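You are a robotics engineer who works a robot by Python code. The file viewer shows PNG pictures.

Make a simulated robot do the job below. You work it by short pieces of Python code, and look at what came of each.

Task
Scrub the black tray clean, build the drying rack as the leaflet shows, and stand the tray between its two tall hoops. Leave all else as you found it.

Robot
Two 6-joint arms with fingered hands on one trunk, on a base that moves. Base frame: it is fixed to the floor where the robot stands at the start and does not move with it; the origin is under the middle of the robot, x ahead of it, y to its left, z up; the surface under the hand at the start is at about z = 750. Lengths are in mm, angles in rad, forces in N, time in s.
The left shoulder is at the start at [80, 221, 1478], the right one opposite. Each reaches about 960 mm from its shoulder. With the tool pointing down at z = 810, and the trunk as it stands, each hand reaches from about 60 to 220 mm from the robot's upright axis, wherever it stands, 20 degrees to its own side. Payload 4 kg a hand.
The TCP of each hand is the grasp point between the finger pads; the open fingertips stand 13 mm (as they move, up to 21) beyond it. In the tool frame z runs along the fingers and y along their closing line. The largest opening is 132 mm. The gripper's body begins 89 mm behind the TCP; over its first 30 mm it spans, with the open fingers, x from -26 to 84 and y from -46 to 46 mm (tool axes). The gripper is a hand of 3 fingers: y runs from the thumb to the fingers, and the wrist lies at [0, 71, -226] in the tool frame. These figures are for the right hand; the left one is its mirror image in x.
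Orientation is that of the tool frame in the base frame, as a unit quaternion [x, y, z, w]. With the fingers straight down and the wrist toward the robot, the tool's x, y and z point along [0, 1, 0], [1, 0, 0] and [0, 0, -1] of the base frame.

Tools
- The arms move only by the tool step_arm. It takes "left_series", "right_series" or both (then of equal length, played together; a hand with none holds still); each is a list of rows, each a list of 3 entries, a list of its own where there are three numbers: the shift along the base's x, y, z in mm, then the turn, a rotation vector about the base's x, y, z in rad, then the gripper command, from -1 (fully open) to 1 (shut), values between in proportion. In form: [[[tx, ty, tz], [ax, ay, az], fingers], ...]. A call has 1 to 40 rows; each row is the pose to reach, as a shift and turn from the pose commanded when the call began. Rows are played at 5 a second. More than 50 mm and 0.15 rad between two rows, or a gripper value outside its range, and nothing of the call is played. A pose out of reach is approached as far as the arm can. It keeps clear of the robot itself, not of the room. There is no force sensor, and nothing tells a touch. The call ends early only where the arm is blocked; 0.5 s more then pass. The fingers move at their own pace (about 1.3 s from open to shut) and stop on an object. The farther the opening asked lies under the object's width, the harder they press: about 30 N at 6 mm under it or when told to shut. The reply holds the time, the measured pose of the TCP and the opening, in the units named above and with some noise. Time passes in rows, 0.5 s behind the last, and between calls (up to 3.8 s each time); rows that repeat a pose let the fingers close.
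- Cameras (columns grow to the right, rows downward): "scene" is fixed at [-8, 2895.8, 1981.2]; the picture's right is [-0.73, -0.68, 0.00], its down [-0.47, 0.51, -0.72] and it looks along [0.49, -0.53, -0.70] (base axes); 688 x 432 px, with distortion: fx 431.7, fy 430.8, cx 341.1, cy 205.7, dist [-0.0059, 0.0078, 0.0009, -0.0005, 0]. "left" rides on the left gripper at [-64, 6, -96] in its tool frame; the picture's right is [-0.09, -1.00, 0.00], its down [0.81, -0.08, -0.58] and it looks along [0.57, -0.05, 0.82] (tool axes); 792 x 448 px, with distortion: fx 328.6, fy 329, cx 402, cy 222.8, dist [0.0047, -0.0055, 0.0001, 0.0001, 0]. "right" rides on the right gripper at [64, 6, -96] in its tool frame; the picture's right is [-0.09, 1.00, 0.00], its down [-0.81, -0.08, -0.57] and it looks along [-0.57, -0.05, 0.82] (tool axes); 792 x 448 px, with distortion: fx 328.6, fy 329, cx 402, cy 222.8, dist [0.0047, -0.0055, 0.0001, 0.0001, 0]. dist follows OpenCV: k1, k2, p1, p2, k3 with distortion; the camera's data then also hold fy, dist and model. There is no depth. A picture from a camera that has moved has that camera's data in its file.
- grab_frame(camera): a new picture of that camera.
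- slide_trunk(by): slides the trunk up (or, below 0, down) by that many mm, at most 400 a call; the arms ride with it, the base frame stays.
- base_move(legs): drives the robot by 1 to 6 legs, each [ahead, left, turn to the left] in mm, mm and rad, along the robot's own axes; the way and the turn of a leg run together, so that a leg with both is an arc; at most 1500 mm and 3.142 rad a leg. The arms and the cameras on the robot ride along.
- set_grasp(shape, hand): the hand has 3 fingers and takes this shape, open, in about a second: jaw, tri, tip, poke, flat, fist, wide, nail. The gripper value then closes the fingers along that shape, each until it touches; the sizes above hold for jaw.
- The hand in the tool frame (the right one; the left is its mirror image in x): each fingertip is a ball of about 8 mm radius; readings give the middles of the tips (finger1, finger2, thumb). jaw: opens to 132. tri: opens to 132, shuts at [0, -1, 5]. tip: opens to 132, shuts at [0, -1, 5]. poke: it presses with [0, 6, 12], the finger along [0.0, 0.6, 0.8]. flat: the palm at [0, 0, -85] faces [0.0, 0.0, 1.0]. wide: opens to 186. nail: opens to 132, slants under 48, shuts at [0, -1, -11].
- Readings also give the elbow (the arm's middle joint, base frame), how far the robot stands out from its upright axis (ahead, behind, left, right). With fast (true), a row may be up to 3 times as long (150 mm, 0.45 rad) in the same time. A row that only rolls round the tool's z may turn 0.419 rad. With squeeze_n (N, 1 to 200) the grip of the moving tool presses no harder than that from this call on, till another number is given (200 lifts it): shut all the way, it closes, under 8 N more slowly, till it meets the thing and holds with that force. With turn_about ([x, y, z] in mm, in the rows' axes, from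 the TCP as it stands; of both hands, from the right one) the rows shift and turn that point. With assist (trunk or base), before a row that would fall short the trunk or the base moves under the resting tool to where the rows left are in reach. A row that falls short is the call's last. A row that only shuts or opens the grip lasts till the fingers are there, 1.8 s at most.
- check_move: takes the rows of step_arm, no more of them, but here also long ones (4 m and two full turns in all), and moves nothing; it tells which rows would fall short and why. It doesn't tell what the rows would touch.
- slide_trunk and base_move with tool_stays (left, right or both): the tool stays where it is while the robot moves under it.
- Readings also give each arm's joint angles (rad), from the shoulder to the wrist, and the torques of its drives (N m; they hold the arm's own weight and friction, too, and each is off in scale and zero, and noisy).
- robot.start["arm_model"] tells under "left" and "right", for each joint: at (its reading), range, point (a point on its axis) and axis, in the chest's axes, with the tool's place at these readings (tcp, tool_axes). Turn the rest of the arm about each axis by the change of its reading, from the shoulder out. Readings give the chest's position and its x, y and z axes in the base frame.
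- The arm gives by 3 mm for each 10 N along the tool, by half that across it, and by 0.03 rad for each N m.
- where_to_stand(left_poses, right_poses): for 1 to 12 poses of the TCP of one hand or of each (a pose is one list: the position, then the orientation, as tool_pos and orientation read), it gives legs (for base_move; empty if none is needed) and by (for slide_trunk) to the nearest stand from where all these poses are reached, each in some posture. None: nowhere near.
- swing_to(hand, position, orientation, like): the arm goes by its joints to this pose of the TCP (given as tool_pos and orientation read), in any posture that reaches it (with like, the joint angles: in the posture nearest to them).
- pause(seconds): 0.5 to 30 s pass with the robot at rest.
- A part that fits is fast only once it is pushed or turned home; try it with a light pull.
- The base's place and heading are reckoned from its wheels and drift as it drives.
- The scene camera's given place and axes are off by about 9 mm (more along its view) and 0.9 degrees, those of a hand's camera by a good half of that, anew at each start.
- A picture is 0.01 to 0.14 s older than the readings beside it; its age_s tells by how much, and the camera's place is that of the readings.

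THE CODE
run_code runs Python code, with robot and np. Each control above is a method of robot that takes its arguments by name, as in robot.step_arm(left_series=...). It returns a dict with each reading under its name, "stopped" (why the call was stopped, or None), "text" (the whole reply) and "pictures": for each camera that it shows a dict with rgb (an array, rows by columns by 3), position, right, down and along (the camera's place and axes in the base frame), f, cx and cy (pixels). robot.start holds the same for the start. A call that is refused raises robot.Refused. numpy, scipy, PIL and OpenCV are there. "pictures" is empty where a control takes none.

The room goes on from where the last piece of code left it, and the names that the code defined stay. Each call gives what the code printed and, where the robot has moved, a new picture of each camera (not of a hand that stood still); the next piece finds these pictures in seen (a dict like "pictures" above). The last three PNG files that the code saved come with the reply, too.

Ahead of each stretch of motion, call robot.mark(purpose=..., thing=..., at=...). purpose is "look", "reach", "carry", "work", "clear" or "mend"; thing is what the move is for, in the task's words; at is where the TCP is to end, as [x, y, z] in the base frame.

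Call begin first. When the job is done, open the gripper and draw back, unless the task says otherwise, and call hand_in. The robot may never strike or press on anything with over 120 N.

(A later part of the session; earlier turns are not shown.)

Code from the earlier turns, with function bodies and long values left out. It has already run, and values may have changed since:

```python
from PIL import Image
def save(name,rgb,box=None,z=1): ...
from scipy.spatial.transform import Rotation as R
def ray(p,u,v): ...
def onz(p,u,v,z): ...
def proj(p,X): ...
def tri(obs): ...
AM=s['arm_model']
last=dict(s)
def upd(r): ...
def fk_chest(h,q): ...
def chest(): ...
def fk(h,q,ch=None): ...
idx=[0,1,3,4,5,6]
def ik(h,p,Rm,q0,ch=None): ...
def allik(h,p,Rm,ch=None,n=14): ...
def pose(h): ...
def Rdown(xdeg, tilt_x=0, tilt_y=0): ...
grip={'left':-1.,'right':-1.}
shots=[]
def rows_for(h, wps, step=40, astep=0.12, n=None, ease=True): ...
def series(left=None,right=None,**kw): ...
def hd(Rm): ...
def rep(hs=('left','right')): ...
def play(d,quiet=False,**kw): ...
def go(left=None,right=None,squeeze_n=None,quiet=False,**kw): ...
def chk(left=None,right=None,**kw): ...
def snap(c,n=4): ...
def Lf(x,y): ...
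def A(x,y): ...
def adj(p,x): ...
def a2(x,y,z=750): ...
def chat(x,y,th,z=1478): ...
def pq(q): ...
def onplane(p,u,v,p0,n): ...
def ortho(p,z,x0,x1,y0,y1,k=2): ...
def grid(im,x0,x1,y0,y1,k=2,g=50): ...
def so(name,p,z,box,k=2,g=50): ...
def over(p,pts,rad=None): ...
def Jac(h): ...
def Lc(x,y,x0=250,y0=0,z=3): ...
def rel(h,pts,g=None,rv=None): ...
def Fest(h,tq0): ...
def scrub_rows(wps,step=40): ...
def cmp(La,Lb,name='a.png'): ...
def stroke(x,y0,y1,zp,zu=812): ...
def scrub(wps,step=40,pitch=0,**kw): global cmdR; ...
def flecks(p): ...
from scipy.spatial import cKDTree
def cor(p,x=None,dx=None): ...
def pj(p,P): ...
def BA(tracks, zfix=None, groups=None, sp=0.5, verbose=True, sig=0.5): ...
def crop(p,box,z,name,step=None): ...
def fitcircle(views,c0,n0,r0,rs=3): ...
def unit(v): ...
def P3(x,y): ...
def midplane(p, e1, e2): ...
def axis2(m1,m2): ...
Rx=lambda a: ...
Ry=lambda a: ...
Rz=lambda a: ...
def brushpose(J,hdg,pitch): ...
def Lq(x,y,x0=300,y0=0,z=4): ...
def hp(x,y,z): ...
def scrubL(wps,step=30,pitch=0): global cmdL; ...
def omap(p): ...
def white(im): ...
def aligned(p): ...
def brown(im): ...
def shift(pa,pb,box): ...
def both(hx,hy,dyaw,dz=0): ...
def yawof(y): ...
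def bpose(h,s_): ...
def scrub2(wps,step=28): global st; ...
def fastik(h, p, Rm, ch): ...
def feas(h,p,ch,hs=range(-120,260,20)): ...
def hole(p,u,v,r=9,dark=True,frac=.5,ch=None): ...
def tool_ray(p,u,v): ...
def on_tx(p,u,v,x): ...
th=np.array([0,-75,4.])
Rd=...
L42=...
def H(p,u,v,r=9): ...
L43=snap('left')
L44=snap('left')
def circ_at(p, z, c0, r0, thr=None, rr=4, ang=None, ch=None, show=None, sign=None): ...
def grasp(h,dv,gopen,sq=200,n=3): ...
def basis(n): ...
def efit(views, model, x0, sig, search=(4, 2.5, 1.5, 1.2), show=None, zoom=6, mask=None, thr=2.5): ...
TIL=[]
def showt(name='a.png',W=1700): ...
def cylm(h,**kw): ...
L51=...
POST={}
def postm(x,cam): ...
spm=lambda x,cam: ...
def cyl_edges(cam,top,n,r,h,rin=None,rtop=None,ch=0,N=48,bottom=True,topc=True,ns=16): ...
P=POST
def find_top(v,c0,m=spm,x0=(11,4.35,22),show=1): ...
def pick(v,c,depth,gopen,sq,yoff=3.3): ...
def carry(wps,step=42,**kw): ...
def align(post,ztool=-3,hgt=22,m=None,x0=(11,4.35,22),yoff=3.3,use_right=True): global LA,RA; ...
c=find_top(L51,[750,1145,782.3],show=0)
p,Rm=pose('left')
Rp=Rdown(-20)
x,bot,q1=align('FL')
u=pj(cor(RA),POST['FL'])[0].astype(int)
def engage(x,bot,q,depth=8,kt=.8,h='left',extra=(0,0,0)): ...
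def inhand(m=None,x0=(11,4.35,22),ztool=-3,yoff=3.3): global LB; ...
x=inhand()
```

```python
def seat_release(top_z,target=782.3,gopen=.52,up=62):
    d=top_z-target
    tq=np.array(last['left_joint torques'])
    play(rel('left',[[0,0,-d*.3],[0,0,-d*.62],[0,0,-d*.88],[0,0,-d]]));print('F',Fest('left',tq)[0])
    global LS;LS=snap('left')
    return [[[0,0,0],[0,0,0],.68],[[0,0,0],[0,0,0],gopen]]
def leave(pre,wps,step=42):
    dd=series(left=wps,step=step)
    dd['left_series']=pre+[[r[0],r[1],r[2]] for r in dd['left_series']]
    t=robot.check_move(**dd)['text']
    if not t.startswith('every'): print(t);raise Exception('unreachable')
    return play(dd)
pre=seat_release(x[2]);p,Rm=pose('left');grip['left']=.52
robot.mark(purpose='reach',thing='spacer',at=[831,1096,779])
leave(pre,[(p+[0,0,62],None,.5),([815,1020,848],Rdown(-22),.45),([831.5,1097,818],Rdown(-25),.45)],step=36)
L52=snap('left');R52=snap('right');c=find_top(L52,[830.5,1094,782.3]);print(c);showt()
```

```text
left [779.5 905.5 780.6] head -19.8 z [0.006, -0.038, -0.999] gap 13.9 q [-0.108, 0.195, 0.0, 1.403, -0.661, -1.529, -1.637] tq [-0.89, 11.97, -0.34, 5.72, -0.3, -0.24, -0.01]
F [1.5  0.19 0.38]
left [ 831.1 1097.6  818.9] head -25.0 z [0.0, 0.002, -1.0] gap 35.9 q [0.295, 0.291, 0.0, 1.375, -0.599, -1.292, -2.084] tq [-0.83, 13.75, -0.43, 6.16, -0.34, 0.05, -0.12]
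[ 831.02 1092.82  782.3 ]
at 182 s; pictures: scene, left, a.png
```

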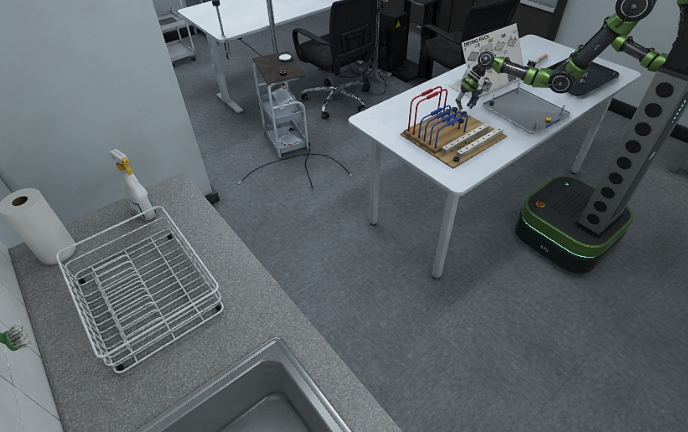

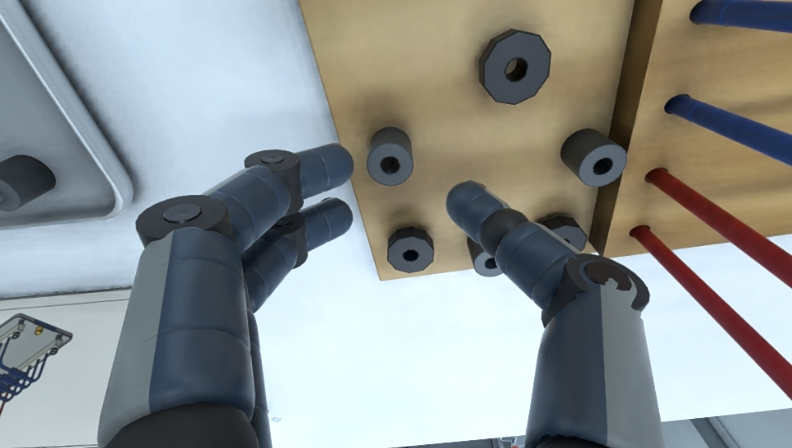

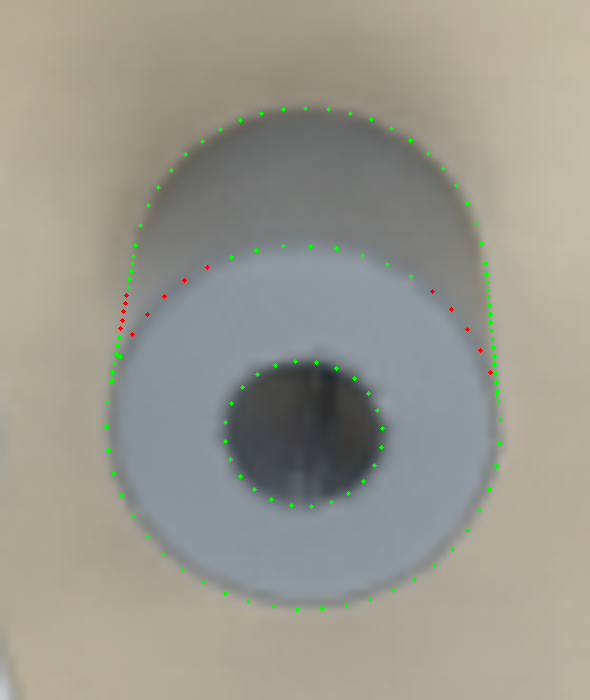

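```python
pick(L52,c,8,.5,12)
robot.mark(purpose='carry',thing='spacer',at=[*POST['FR'][:2],779])
p,Rm=pose('left');Rp=Rdown(-42)
carry([(p+[-3,-3,45],None),([775,980,862],Rdown(-28)),([738,750,858],Rp),(POST['FR']+[0,0,31]-Rp@[.9,3.3,0],Rp)])
x,bot,q1=align('FR');showt()
u=pj(cor(RA),POST['FR'])[0].astype(int);crop(RA,(u[0]-40,u[1]-60,u[0]+40,u[1]+45),8,'b.png')
```

```text
left [ 832.2 1096.   776.8] head -25.0 z [0.002, 0.002, -1.0] gap 13.9 q [0.29, 0.302, 0.0, 1.244, -0.625, -1.194, -2.005] tq [-0.6, 14.38, -0.34, 7.18, -0.23, -0.08, -0.09]
[[-12.1, 13.3, 4.0], [12.2, 14.0, 5.3], [0.4, -14.0, 2.5]]
left [735.6 710.4 847.6] head -42.2 z [0.001, -0.003, -1.0] gap 13.7 q [-0.534, 0.274, 0.0, 1.485, -0.703, -1.686, -1.724] tq [-0.58, 13.56, -0.36, 6.43, -0.33, -0.21, -0.16]
part top [734.26 707.2  852.55] tilt [-1.53 -2.21] tool [ 1.17  3.28 -4.94] bottom [734.85 708.04 830.57]
post [731.8  707.83 816.95] d [ -3.04  -0.21 -13.62]
at 188 s; pictures: scene, left, a.png, b.png
```

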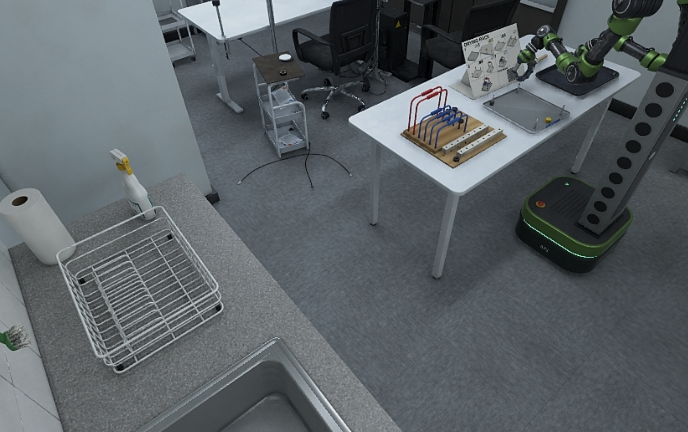

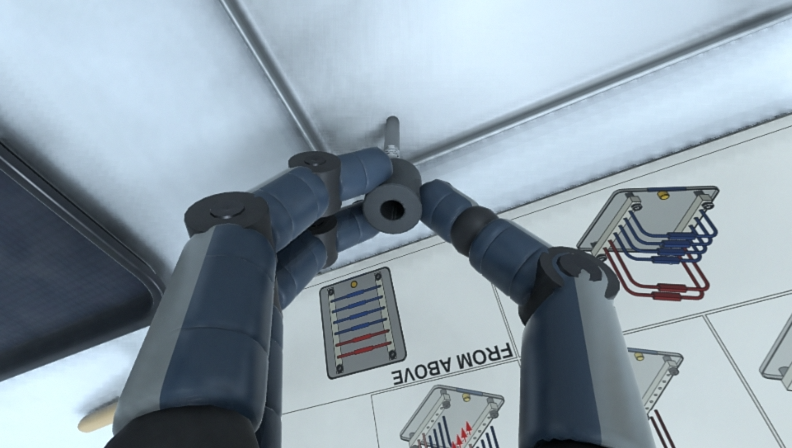

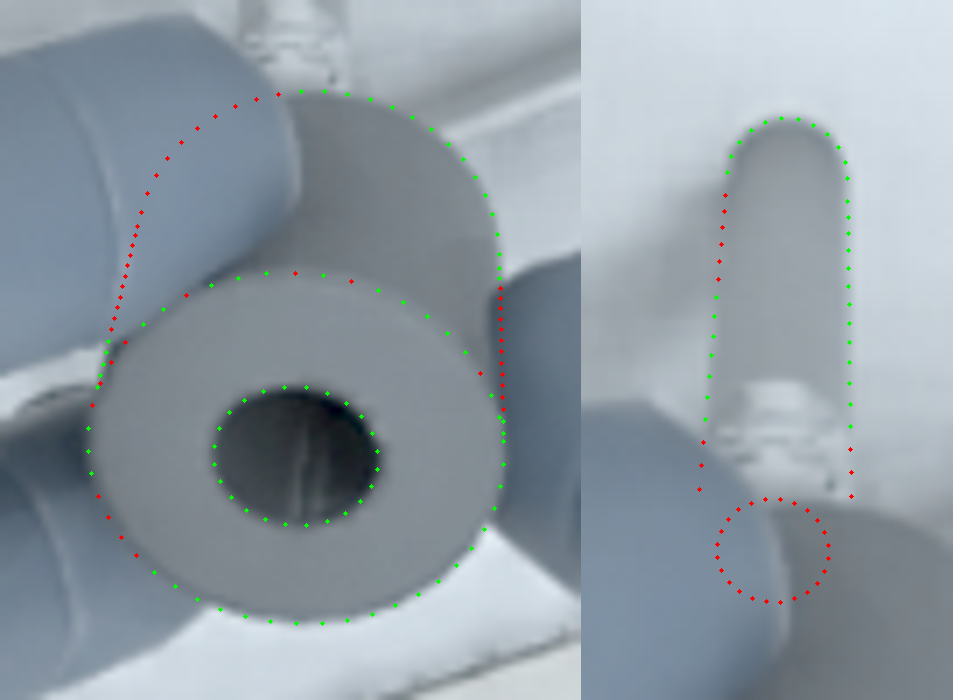

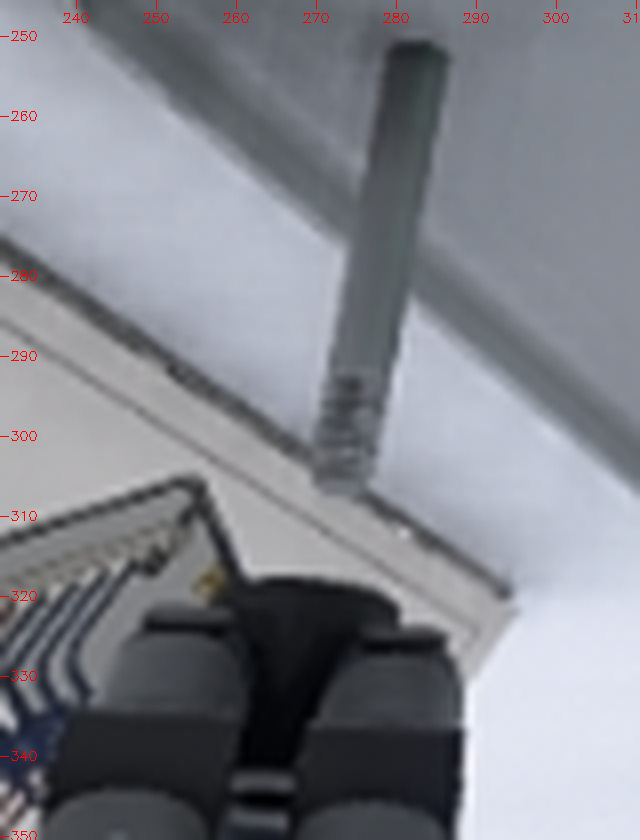

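```python
engage(x,bot,q1,extra=(.45,-.4,0));x0_=x;x=inhand(ztool=-4.5)
tl=lambda v,x:v['tR'].T@(x[:3]-v['tp'])
def same(pa,pb,box=(372,185,415,232)):
    s_=shift(pa,pb,box);print('moved in hand px',s_);return np.linalg.norm(s_)<2.5
if same(LA,LB):
    pre=seat_release(x[2],782);p,Rm=pose('left');grip['left']=.52
    robot.mark(purpose='reach',thing='spacer',at=[913,1130,779])
    leave(pre,[(p+[0,0,62],None,.5),([770,900,862],Rdown(-42),.45),([870,1085,850],Rdown(-45),.45),([913,1130,818],Rdown(-45),.45)],step=40)
    L53=snap('left');R53=snap('right');c=find_top(L53,[910.7,1127.6,782.3]);print(c)
showt()
```

```text
left [733.6 710.6 827.8] head -42.2 z [-0.02, -0.029, -0.999] gap 13.1 q [-0.52, 0.265, 0.0, 1.447, -0.663, -1.641, -1.696] tq [-0.68, 13.66, -0.79, 5.93, -0.25, -0.12, -0.07]
F [-1.    0.82  1.63]
top [732.01 708.79 831.3 ] tilt [0.23 0.35] tool [ 0.05  2.53 -3.41]
moved in hand px [ 1.19 -0.08]
left [733.8 710.4 777.4] head -42.2 z [-0.02, -0.029, -0.999] gap 13.3 q [-0.52, 0.272, 0.0, 1.292, -0.661, -1.524, -1.606] tq [-0.4, 13.0, 0.22, 5.68, -0.44, -0.19, -0.06]
F [ 0.07 -0.81  0.51]
left [ 911.8 1131.2  818.1] head -44.9 z [-0.003, -0.003, -1.0] gap 36.2 q [0.365, 0.504, 0.0, 1.051, -0.433, -0.991, -2.428] tq [-0.29, 18.46, -0.26, 6.19, -0.08, 0.13, -0.07]
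[ 907.99 1126.97  782.3 ]
at 196 s; pictures: scene, left, a.png
```

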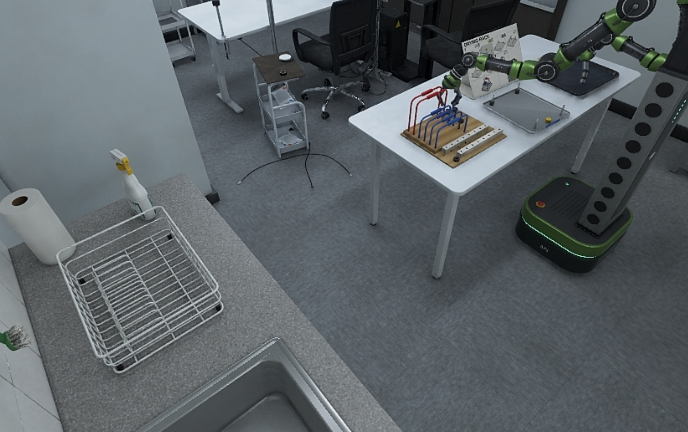

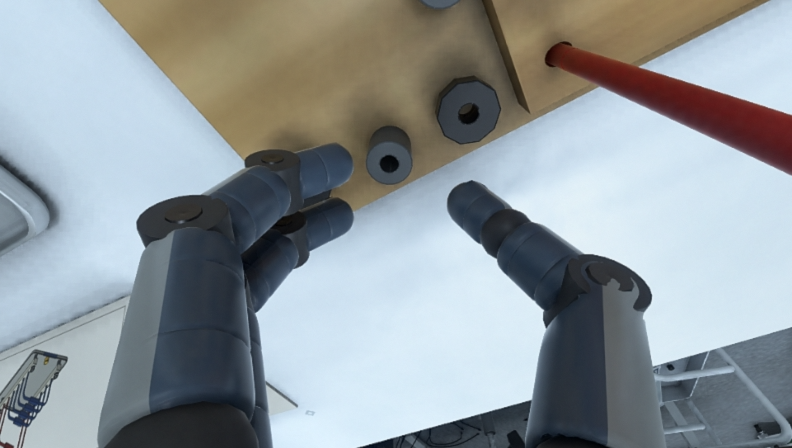

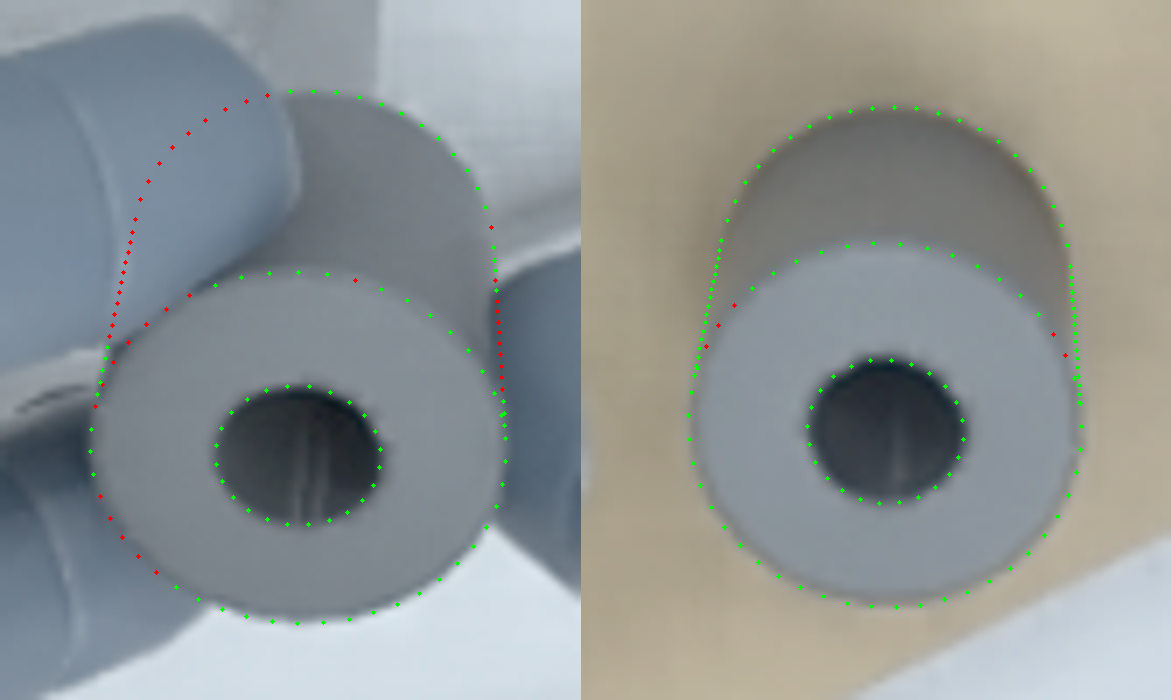

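```python
pick(L53,c,8,.59,12,yoff=2.6)
robot.mark(purpose='carry',thing='spacer',at=[*POST['NR'][:2],779])
p,Rm=pose('left');Rp=Rdown(-72)
carry([(p+[-3,-3,45],None),([820,1050,862],Rdown(-48)),([500,795,856],Rp),(POST['NR']+[0,0,31]-Rp@[.9,3.3,0],Rp)])
x,bot,q1=align('NR');showt()
u=pj(cor(RA),POST['NR'])[0].astype(int);crop(RA,(u[0]-40,u[1]-60,u[0]+40,u[1]+45),8,'b.png')
```

```text
left [ 909.4 1128.2  779.9] head -45.0 z [-0.003, -0.003, -1.0] gap 15.8 q [0.361, 0.522, 0.0, 0.908, -0.475, -0.878, -2.358] tq [-0.88, 17.81, -0.69, 6.71, -0.16, 0.09, 0.0]
[[-11.7, 15.6, 4.3], [12.0, 12.2, 4.5], [-0.1, -13.9, 3.1]]
left [471.  773.  846.3] head -71.6 z [0.003, 0.0, -1.0] gap 15.8 q [-1.037, -0.398, 0.0, 2.182, -0.705, -1.698, -1.752] tq [-0.63, 2.25, -0.39, 6.07, -0.33, -0.14, -0.03]
part top [465.18 770.4  850.14] tilt [-2.82 -0.72] tool [ 0.64  6.33 -3.86] bottom [466.26 770.67 828.17]
post [464.36 771.24 817.  ] d [ -1.9    0.57 -11.17]
at 204 s; pictures: scene, left, a.png, b.png
```

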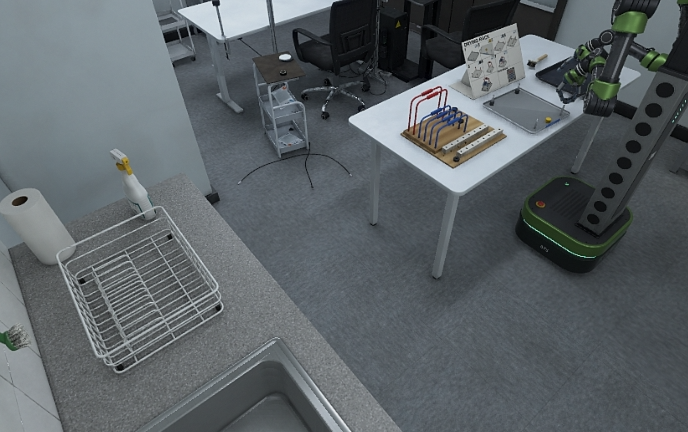

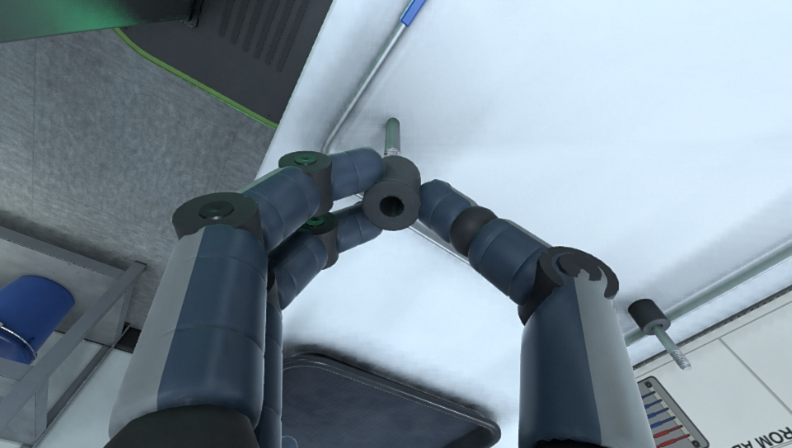

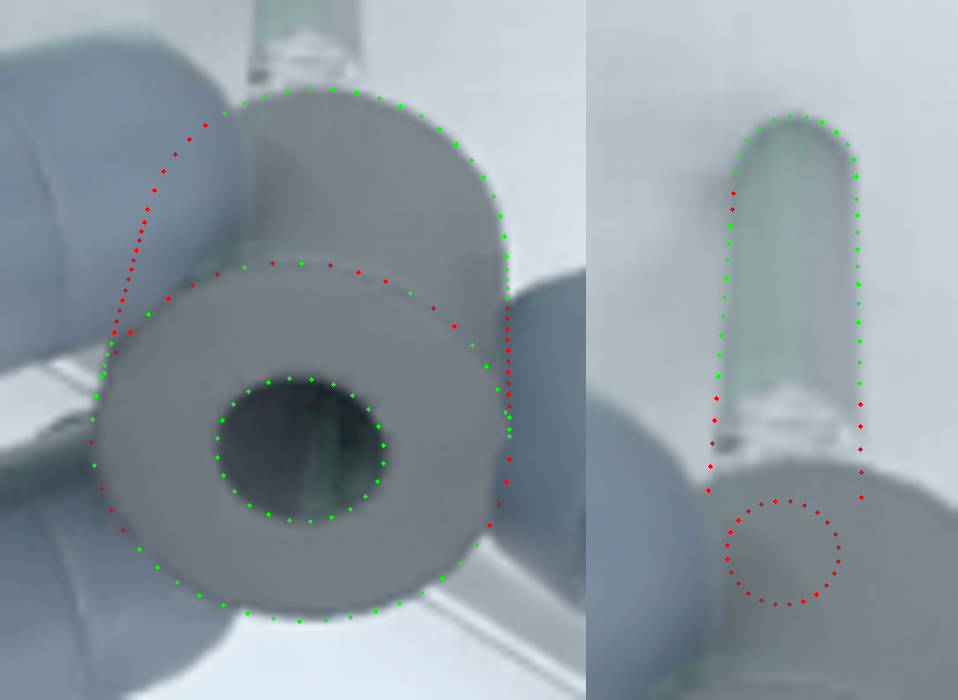

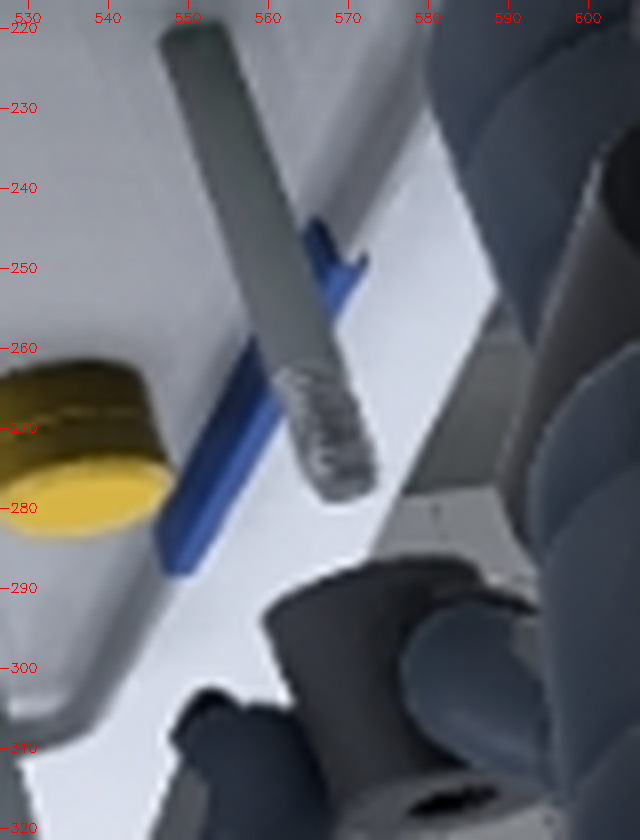

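```python
MOUNT={}
for h in('left','right'):
    ms=[p for p in shots if p['cam']==h and 'tp' in p]
    MOUNT[h]=(np.median([p['tR'].T@(p['position']-p['tp']) for p in ms],0),R.from_rotvec(np.median([R.from_matrix(p['tR'].T@np.stack([p['right'],p['down'],p['along']],1)).as_rotvec() for p in ms],0)).as_matrix())
print(MOUNT['left'][0],np.round([np.linalg.norm(p['tR'].T@(p['position']-p['tp'])-MOUNT['left'][0]) for p in shots if p['cam']=='left' and 'tp' in p][-20:],1))
_snap0=snap
def snap(c,n=4):
    p=_snap0(c,n)
    if c!='scene':
        Rc=R.from_matrix(np.stack([p['right'],p['down'],p['along']],1)).as_matrix();p['tR']=Rc@MOUNT[c][1].T;p['tp']=p['position']-p['tR']@MOUNT[c][0]
        last[c+'_tool_pos']=list(p['tp']);last[c+'_orientation']=list(R.from_matrix(p['tR']).as_quat())
    return p
LA=snap('left')
engage(x,bot,q1,extra=(.4,0,0));x0_=x;x=inhand(ztool=-4)
if same(LA,LB):
    pre=seat_release(x[2],782);p,Rm=pose('left');grip['left']=.52
    sp2=np.array([865.6,1188.6,782.4]);tgt=sp2+[1,7,24]-Rd@th
    robot.mark(purpose='reach',thing='spacer',at=list(tgt))
    leave(pre,[(p+[0,0,62],None,.5),([600,900,862],Rdown(-50),-.2),([800,1080,850],Rdown(-15,3),-1),(tgt,Rd,-1)],step=42)
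    L54=snap('left');R54=snap('right');c=find_top(L54,sp2);print(c,L54['tp']+L54['tR']@th)
showt()
```

```text
[-64.16   7.28 -96.36] [2.  2.7 2.4 0.7 1.6 2.5 1.1 2.3 0.7 0.6 2.  1.8 1.6 2.5 2.7 1.  2.8 1.3
 2.2 2.1]
left [469.2 773.8 828.3] head -71.8 z [-0.037, -0.01, -0.999] gap 15.8 q [-0.997, -0.4, 0.0, 2.136, -0.66, -1.644, -1.749] tq [-0.91, 0.62, -0.21, 5.88, -0.27, -0.16, -0.06]
F [ 2.03 -1.83 -0.45]
top [466.17 771.67 832.44] tilt [-0.88  0.91] tool [ 0.99  4.1  -4.23]
moved in hand px [ 0.05 -0.02]
left [468.5 774.2 779.3] head -71.8 z [-0.037, -0.01, -0.999] gap 15.9 q [-0.998, -0.4, 0.0, 1.99, -0.658, -1.531, -1.658] tq [-0.31, -0.41, -0.27, 5.64, -0.39, -0.58, -0.24]
F [-0.34 -2.25 -0.66]
left [ 851.4 1124.3  819.8] head -10.0 z [0.062, -0.15, -0.987] gap 131.3 q [0.394, 0.389, 0.0, 1.257, -0.487, -1.353, -1.923] tq [-0.4, 16.24, -0.3, 6.21, -0.19, -0.02, 0.04]
[ 866.9  1190.11  782.4 ] [ 864.83 1198.66  806.42]
at 211 s; pictures: scene, left, a.png
```

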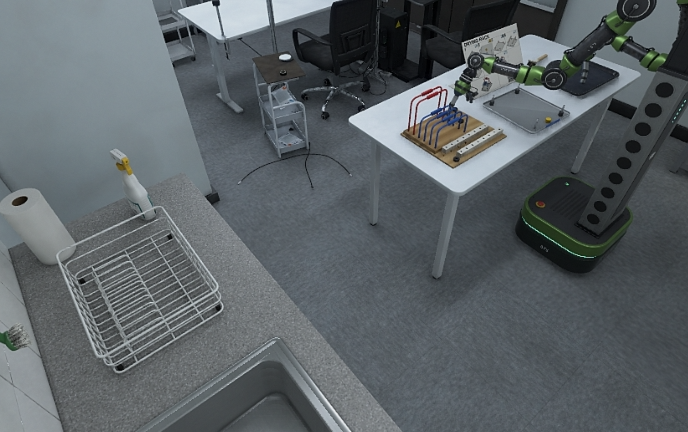

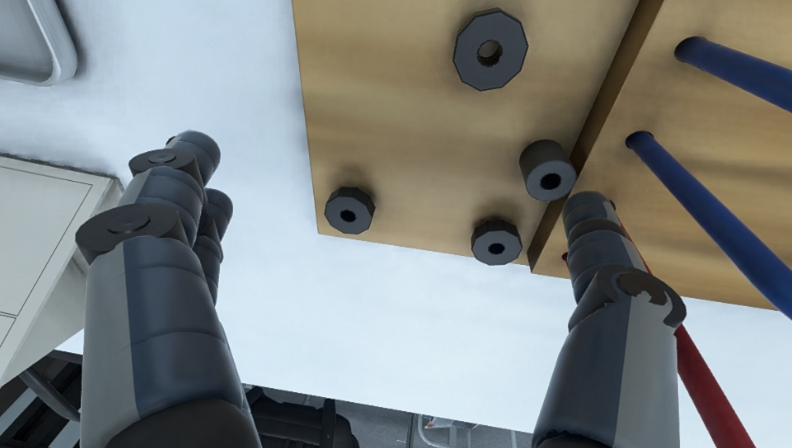

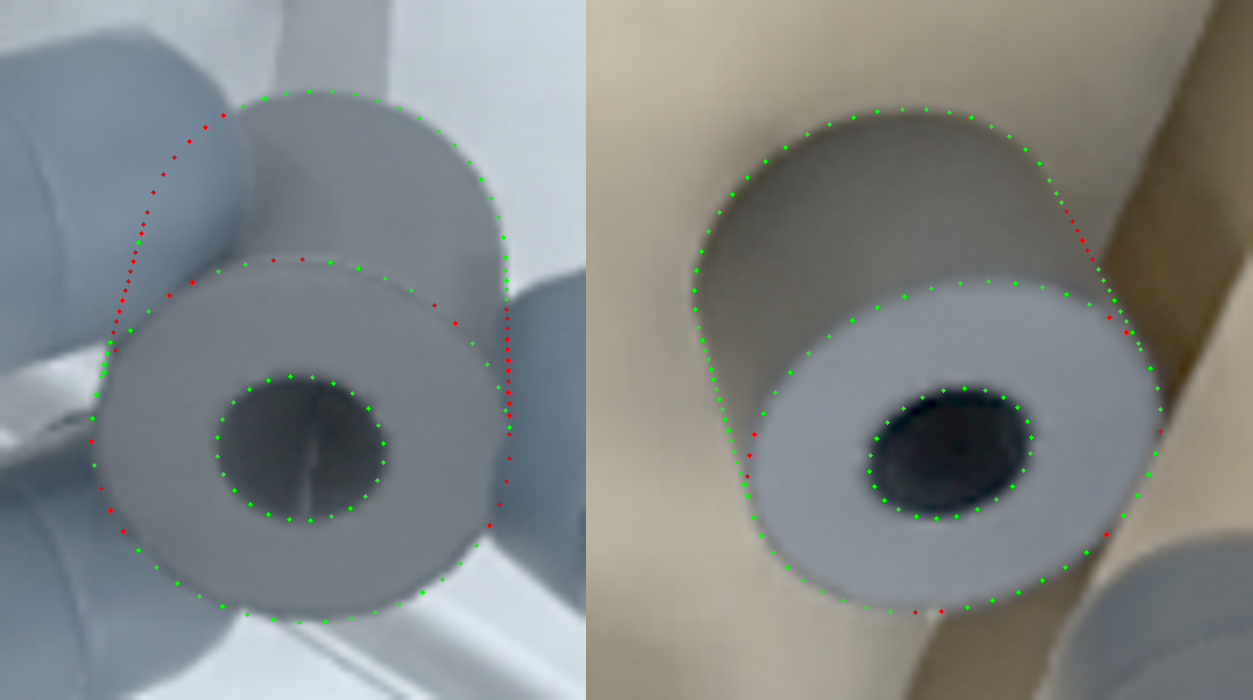

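```python
robot.mark(purpose='work',thing='spacer',at=[845,1065,801])
a=np.array([3.2,-1.7,0]);dr=np.array([-.17,-.98,0])
play(rel('left',[a+[0,0,-11],a+[0,0,-16.5],a+[0,0,-18.3]]+[a+[0,0,-18.3]+dr*k for k in(6,17,30,43,54,56)]+[a+dr*56+[0,0,-10]]),quiet=True)
L55=snap('left')
robot.mark(purpose='reach',thing='spacer',at=[858,1137,779])
go(left=[([848,1075,826],None,-.8),([858.5,1138,818],Rdown(-25),.45)],step=25)
L56=snap('left')
```

```text
left [ 858.1 1135.4  820.4] head -25.0 z [0.0, -0.0, -1.0] gap 46.8 q [0.363, 0.389, 0.0, 1.237, -0.581, -1.223, -2.121] tq [-0.7, 15.56, 0.37, 7.14, -0.35, 0.08, -0.11]
at 216 s; pictures: scene, left
```

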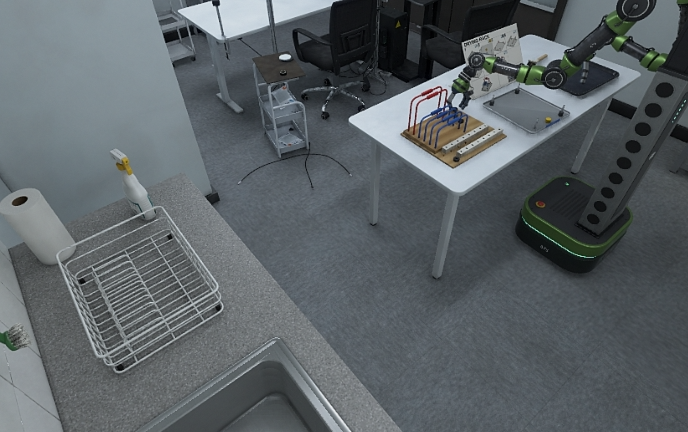

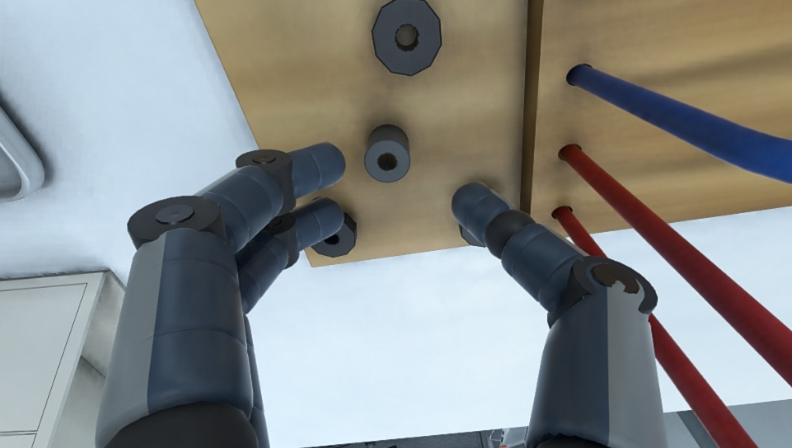

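```python
import inspect
TIL.clear()
c=find_top(L56,[857,1132,782.3]);print(c, L56['tp'], grip);showt('a.png')
Image.fromarray(L56['rgb']).save('b.png')
```

```text
[ 856.63 1130.57  782.3 ] [ 858.11 1137.18  817.88] {'left': 0.45, 'right': -1.0}
at 216 s; pictures: a.png, b.png
```

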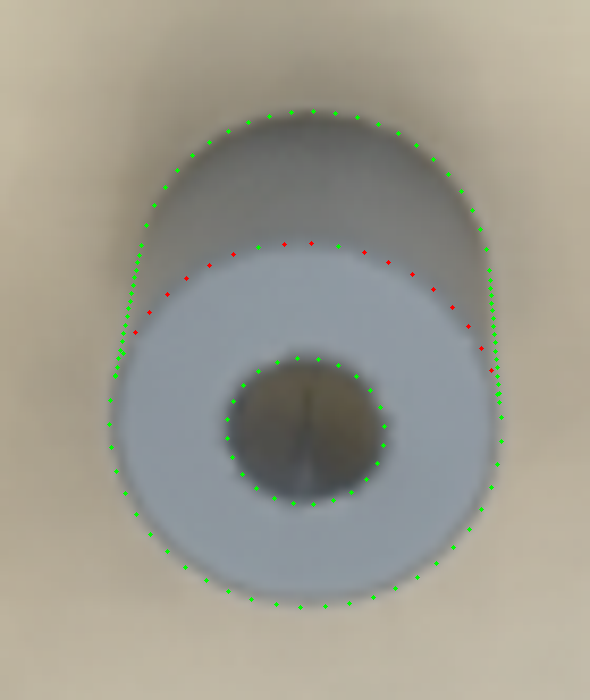

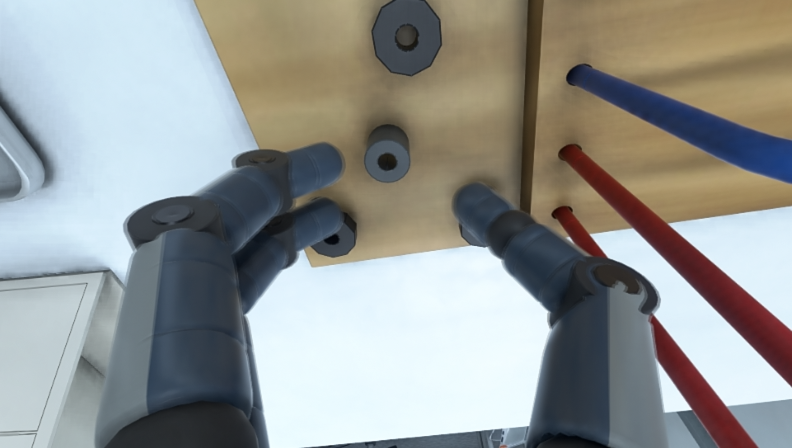

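```python
robot.mark(purpose='reach',thing='spacer',at=[857,1133,779])
pick(L56,c,8,.5,12)
print(last['left_finger_gap'])
```

```text
left [ 858.  1133.2  780.4] head -25.0 z [0.002, -0.0, -1.0] gap 13.9 q [0.354, 0.401, 0.0, 1.105, -0.613, -1.127, -2.04] tq [-0.82, 16.15, -0.05, 6.56, -0.19, -0.05, -0.08]
[[-11.8, 13.8, 4.9], [11.3, 13.2, 5.4], [0.3, -14.1, 3.0]]
13.9
at 220 s; pictures: scene, left
```

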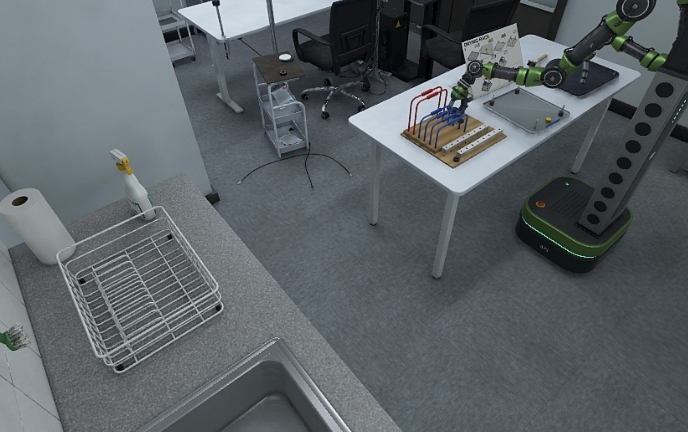

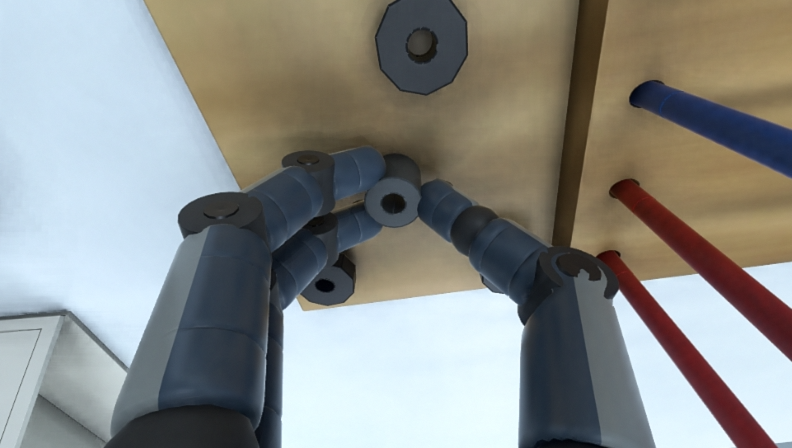

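```python
p,Rm=pose('left');Rp=Rdown(-45)
e=np.array(POST['NL'])+[0,0,31]-Rp@[.9,3.3,0]
robot.mark(purpose='carry',thing='spacer',at=list(map(float,e-[0,0,66])))
carry([(p+[0,0,35],None,1),(p+[-40,-30,75],None,1),(e+[40,18,14],Rp,1),(e,Rp,1)])
x,bot,q1=align('NL');showt('a.png')
```

```text
left [514.7 971.3 848.4] head -44.9 z [-0.003, -0.001, -1.0] gap 12.7 q [-0.143, -0.627, 0.0, 2.316, -0.62, -1.365, -2.026] tq [-0.51, -2.46, -0.15, 6.61, -0.19, -0.15, -0.19]
part top [511.24 967.64 849.25] tilt [-1.27 -1.44] tool [ 1.22  3.91 -2.02] bottom [511.73 968.2  827.26]
post [511.62 965.94 816.65] d [ -0.11  -2.25 -10.61]
at 223 s; pictures: scene, left, a.png
```

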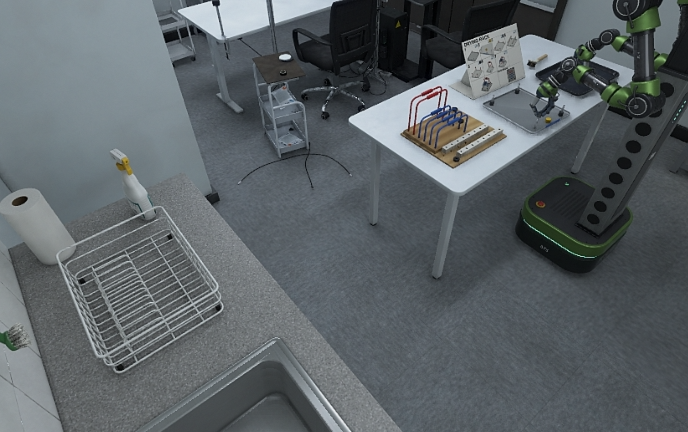

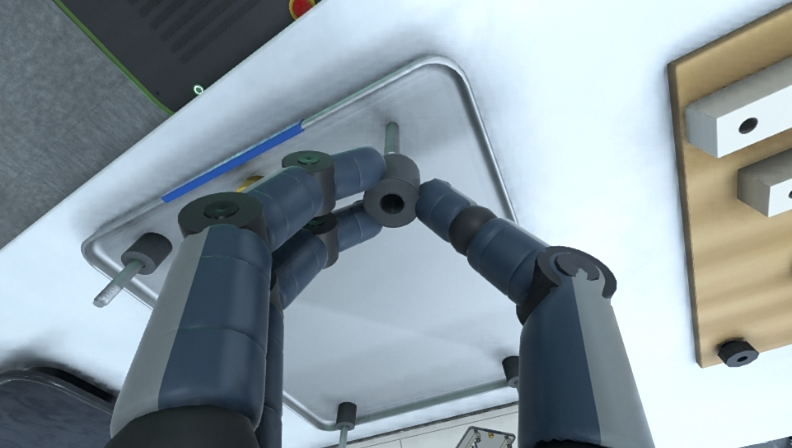

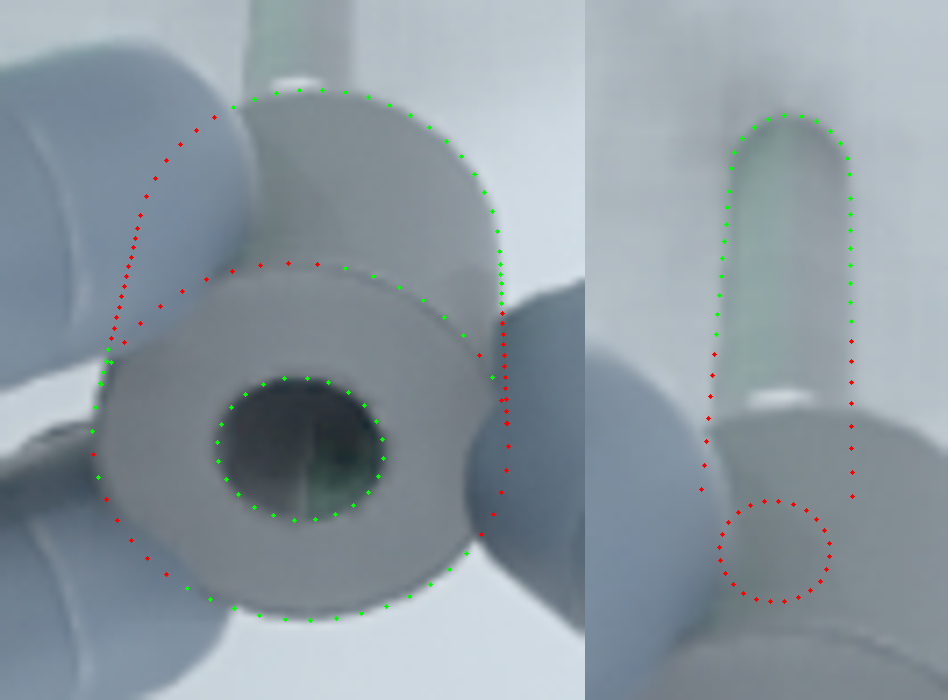

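```python
engage(x,bot,q1)
x=inhand(ztool=-4);print(same(LA,LB));showt('a.png')
```

```text
left [514.7 968.1 831. ] head -45.0 z [-0.022, -0.017, -1.0] gap 12.6 q [-0.133, -0.613, 0.0, 2.262, -0.597, -1.339, -2.021] tq [-0.66, -3.53, -0.69, 5.53, 0.44, -0.19, -0.05]
F [1.35 1.46 2.48]
top [510.56 964.55 831.56] tilt [-1.08 -2.22] tool [ 1.32  3.76 -1.97]
moved in hand px [0.6  0.06]
True
at 224 s; pictures: scene, left, a.png
```

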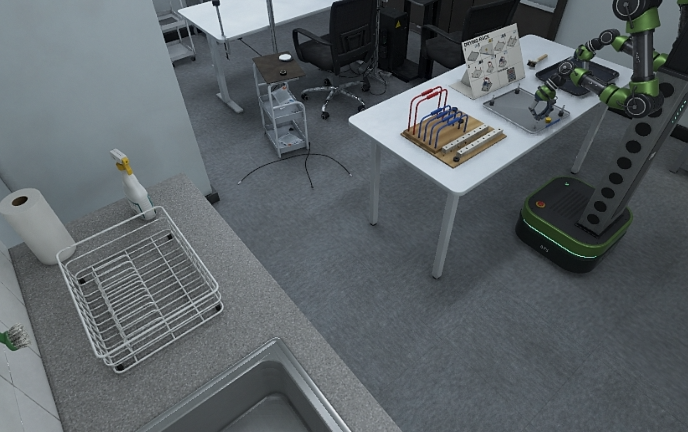

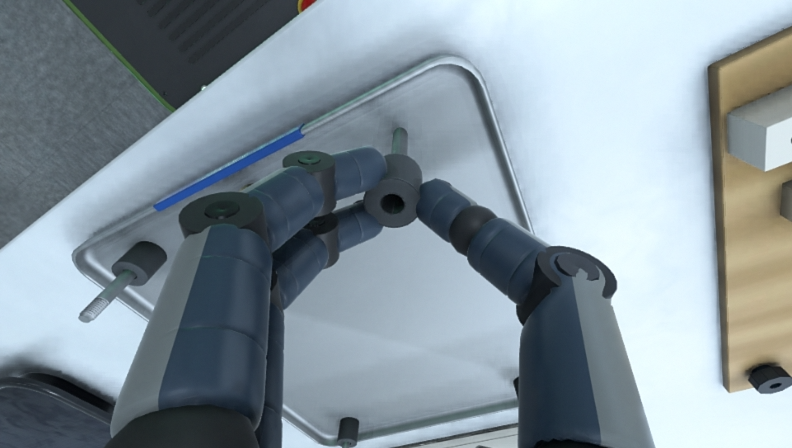

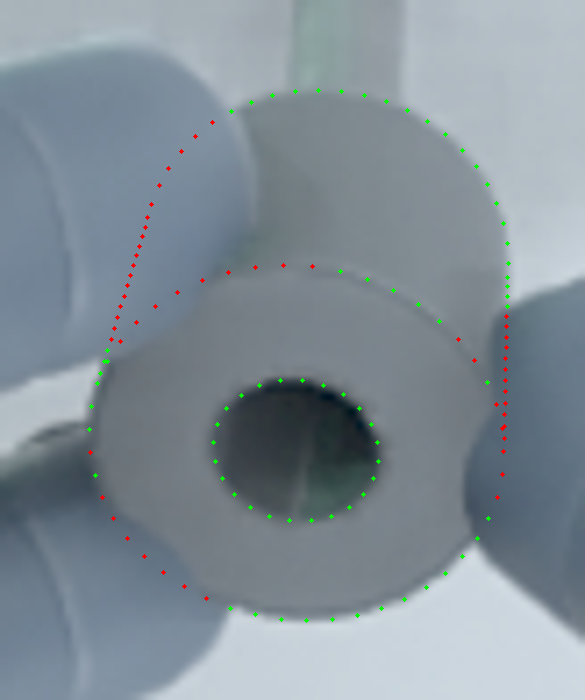

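```python
print(AM['left']['range'], idx)
print({k:v for k,v in last.items() if 'chest' in k or 'base' in k or 'trunk' in k})
bx,by,bt=201.3,758.7,-.165
for z in (1398,1440,1478,1520,1560):
    ch=chat(bx,by,bt,z)
    out=[]
    for nm,p,h_ in [('r1',[650,1285,777],80.4),('r1h',[650,1285,860],80.4),('r2',[719,1273,777],80.4),('r2h',[719,1273,860],80.4),('pl',[646,935,799],-13.5),('plh',[646,935,860],-13.5),('pr',[599,740,799],-13.5),('prh',[599,740,860],-13.5)]:
        q,e=fastik('left',np.array(p,float),Rdown(h_),ch);out.append('%s %.0f q6 %.2f q4 %.2f'%(nm,e,q[5],q[3]))
    print(z,' | '.join(out))
R60=snap('right');crop(R60,(250,60,650,330),3.5,'a.png')
```

```text
[[-1.8675, 1.8675], [-1.15192, 2.16421], [0.0, 0.0], [0.03491, 2.56563], [-2.86234, 2.86234], [-2.00713, 2.00713], [-3.00197, 3.00197]] [0, 1, 3, 4, 5, 6]
{'trunk travel left (down, up)': [-650.0, 190.0], 'chest position': [202.0, 762.6, 1397.3], 'chest axes': [[0.9874, -0.1585, -0.0004], [0.1585, 0.9874, -0.0003], [0.0004, 0.0003, 1.0]]}
1398 r1 0 q6 -1.96 q4 1.13 | r1h 46 q6 -2.01 q4 1.34 | r2 0 q6 -1.91 q4 0.83 | r2h 38 q6 -2.01 q4 0.99 | pl 0 q6 -1.70 q4 1.83 | plh 0 q6 -1.83 q4 2.00 | pr 5 q6 -2.01 q4 1.65 | prh 40 q6 -2.01 q4 1.82
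1440 r1 0 q6 -1.84 q4 0.94 | r1h 18 q6 -2.01 q4 1.24 | r2 0 q6 -1.73 q4 0.53 | r2h 8 q6 -2.01 q4 0.97 | pl 0 q6 -1.60 q4 1.70 | plh 0 q6 -1.74 q4 1.89 | pr 0 q6 -1.93 q4 1.52 | prh 16 q6 -2.01 q4 1.70
1478 r1 0 q6 -1.69 q4 0.71 | r1h 0 q6 -1.97 q4 1.14 | r2 12 q6 -1.51 q4 0.21 | r2h 0 q6 -1.92 q4 0.85 | pl 0 q6 -1.52 q4 1.58 | plh 0 q6 -1.66 q4 1.78 | pr 0 q6 -1.83 q4 1.38 | prh 0 q6 -1.98 q4 1.59
1520 r1 6 q6 -1.41 q4 0.21 | r1h 0 q6 -1.85 q4 0.96 | r2 35 q6 -1.43 q4 0.21 | r2h 0 q6 -1.74 q4 0.56 | pl 0 q6 -1.42 q4 1.41 | plh 0 q6 -1.56 q4 1.64 | pr 0 q6 -1.72 q4 1.21 | prh 0 q6 -1.88 q4 1.45
1560 r1 30 q6 -1.33 q4 0.21 | r1h 0 q6 -1.70 q4 0.72 | r2 59 q6 -1.35 q4 0.21 | r2h 12 q6 -1.51 q4 0.21 | pl 0 q6 -1.32 q4 1.24 | plh 0 q6 -1.47 q4 1.50 | pr 0 q6 -1.59 q4 1.00 | prh 0 q6 -1.77 q4 1.30
at 224 s; pictures: a.png
```

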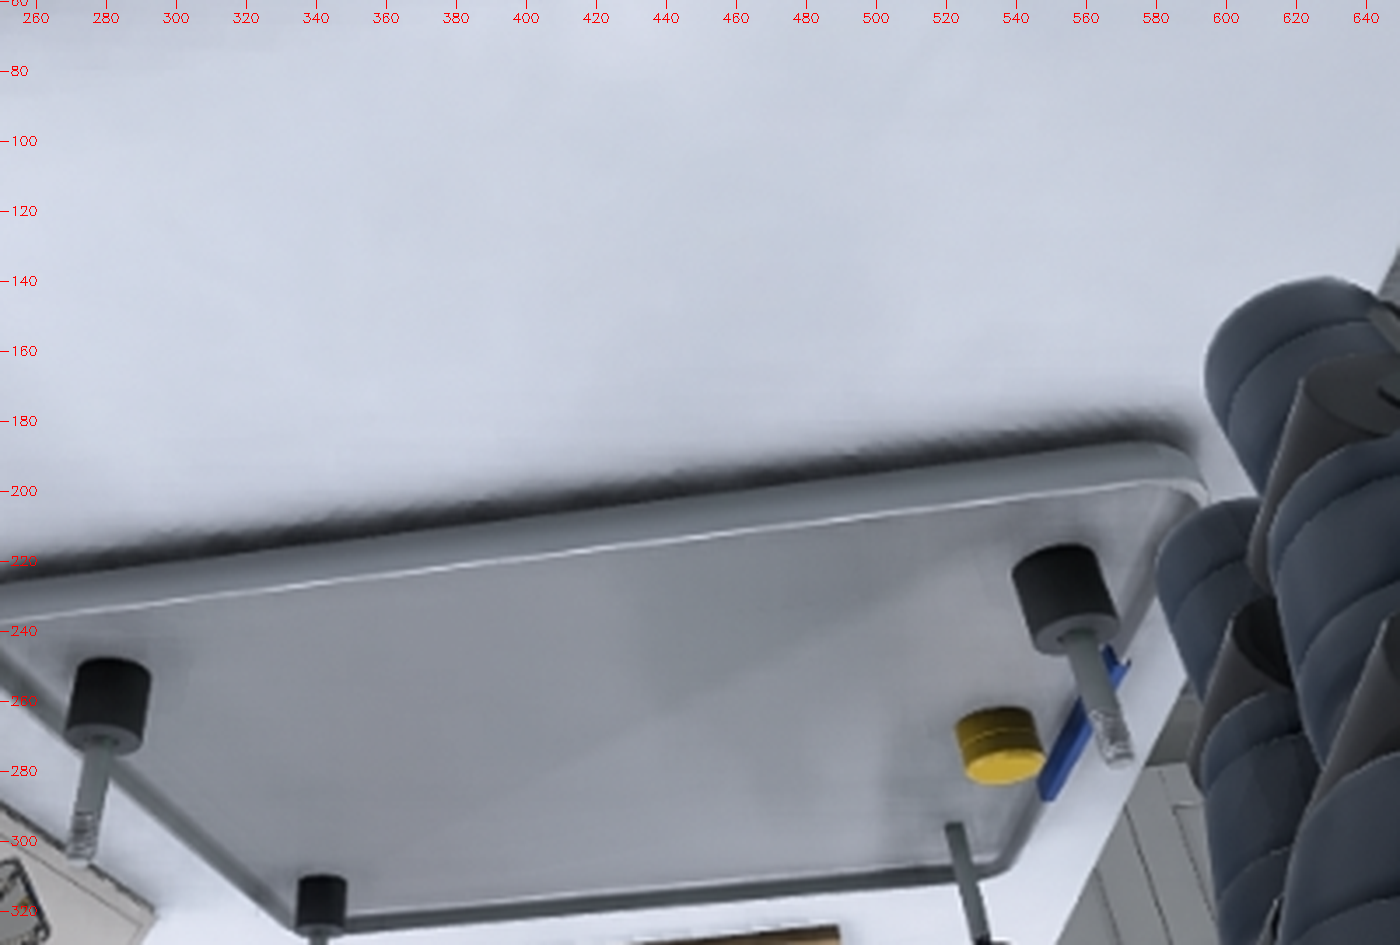

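```python
pre=seat_release(x[2],782);print(same(LB,LS))
p,_=pose('left')
robot.mark(purpose='clear',thing='spacer',at=list(map(float,p+[0,0,72])))
play({'left_series':pre+[pre[-1]]})
upd(robot.slide_trunk(by=72));rep()
L57=snap('left');R61=snap('right')
```

```text
left [515.3 968.1 780.8] head -45.0 z [-0.024, -0.016, -1.0] gap 12.3 q [-0.127, -0.599, 0.0, 2.112, -0.618, -1.225, -1.943] tq [-0.65, -2.67, -0.22, 5.16, 0.42, -0.29, -0.02]
F [-1.92 -0.23  2.19]
moved in hand px [34.15 -1.52]
False
left [515.1 967.1 780.4] head -44.9 z [-0.024, -0.021, -1.0] gap 32.0 q [-0.129, -0.599, 0.0, 2.108, -0.618, -1.223, -1.941] tq [-0.39, -1.96, 0.05, 5.55, -0.16, 0.06, -0.04]
left [514.4 967.2 850.3] head -44.9 z [-0.023, -0.019, -1.0] gap 32.0 q [-0.127, -0.597, 0.0, 2.103, -0.62, -1.22, -1.939] tq [-0.81, -1.97, -0.69, 6.36, -0.29, -0.14, -0.13]
right [536.2 557.6 936.8] head -108.3 z [0.111, 0.359, -0.927] gap 131.9 q [0.003, -0.489, 0.0, 2.244, 0.22, -1.009, -2.889] tq [-0.7, -0.58, 0.51, 11.76, 0.11, 0.52, -0.12]
at 229 s; pictures: scene, right, left
```

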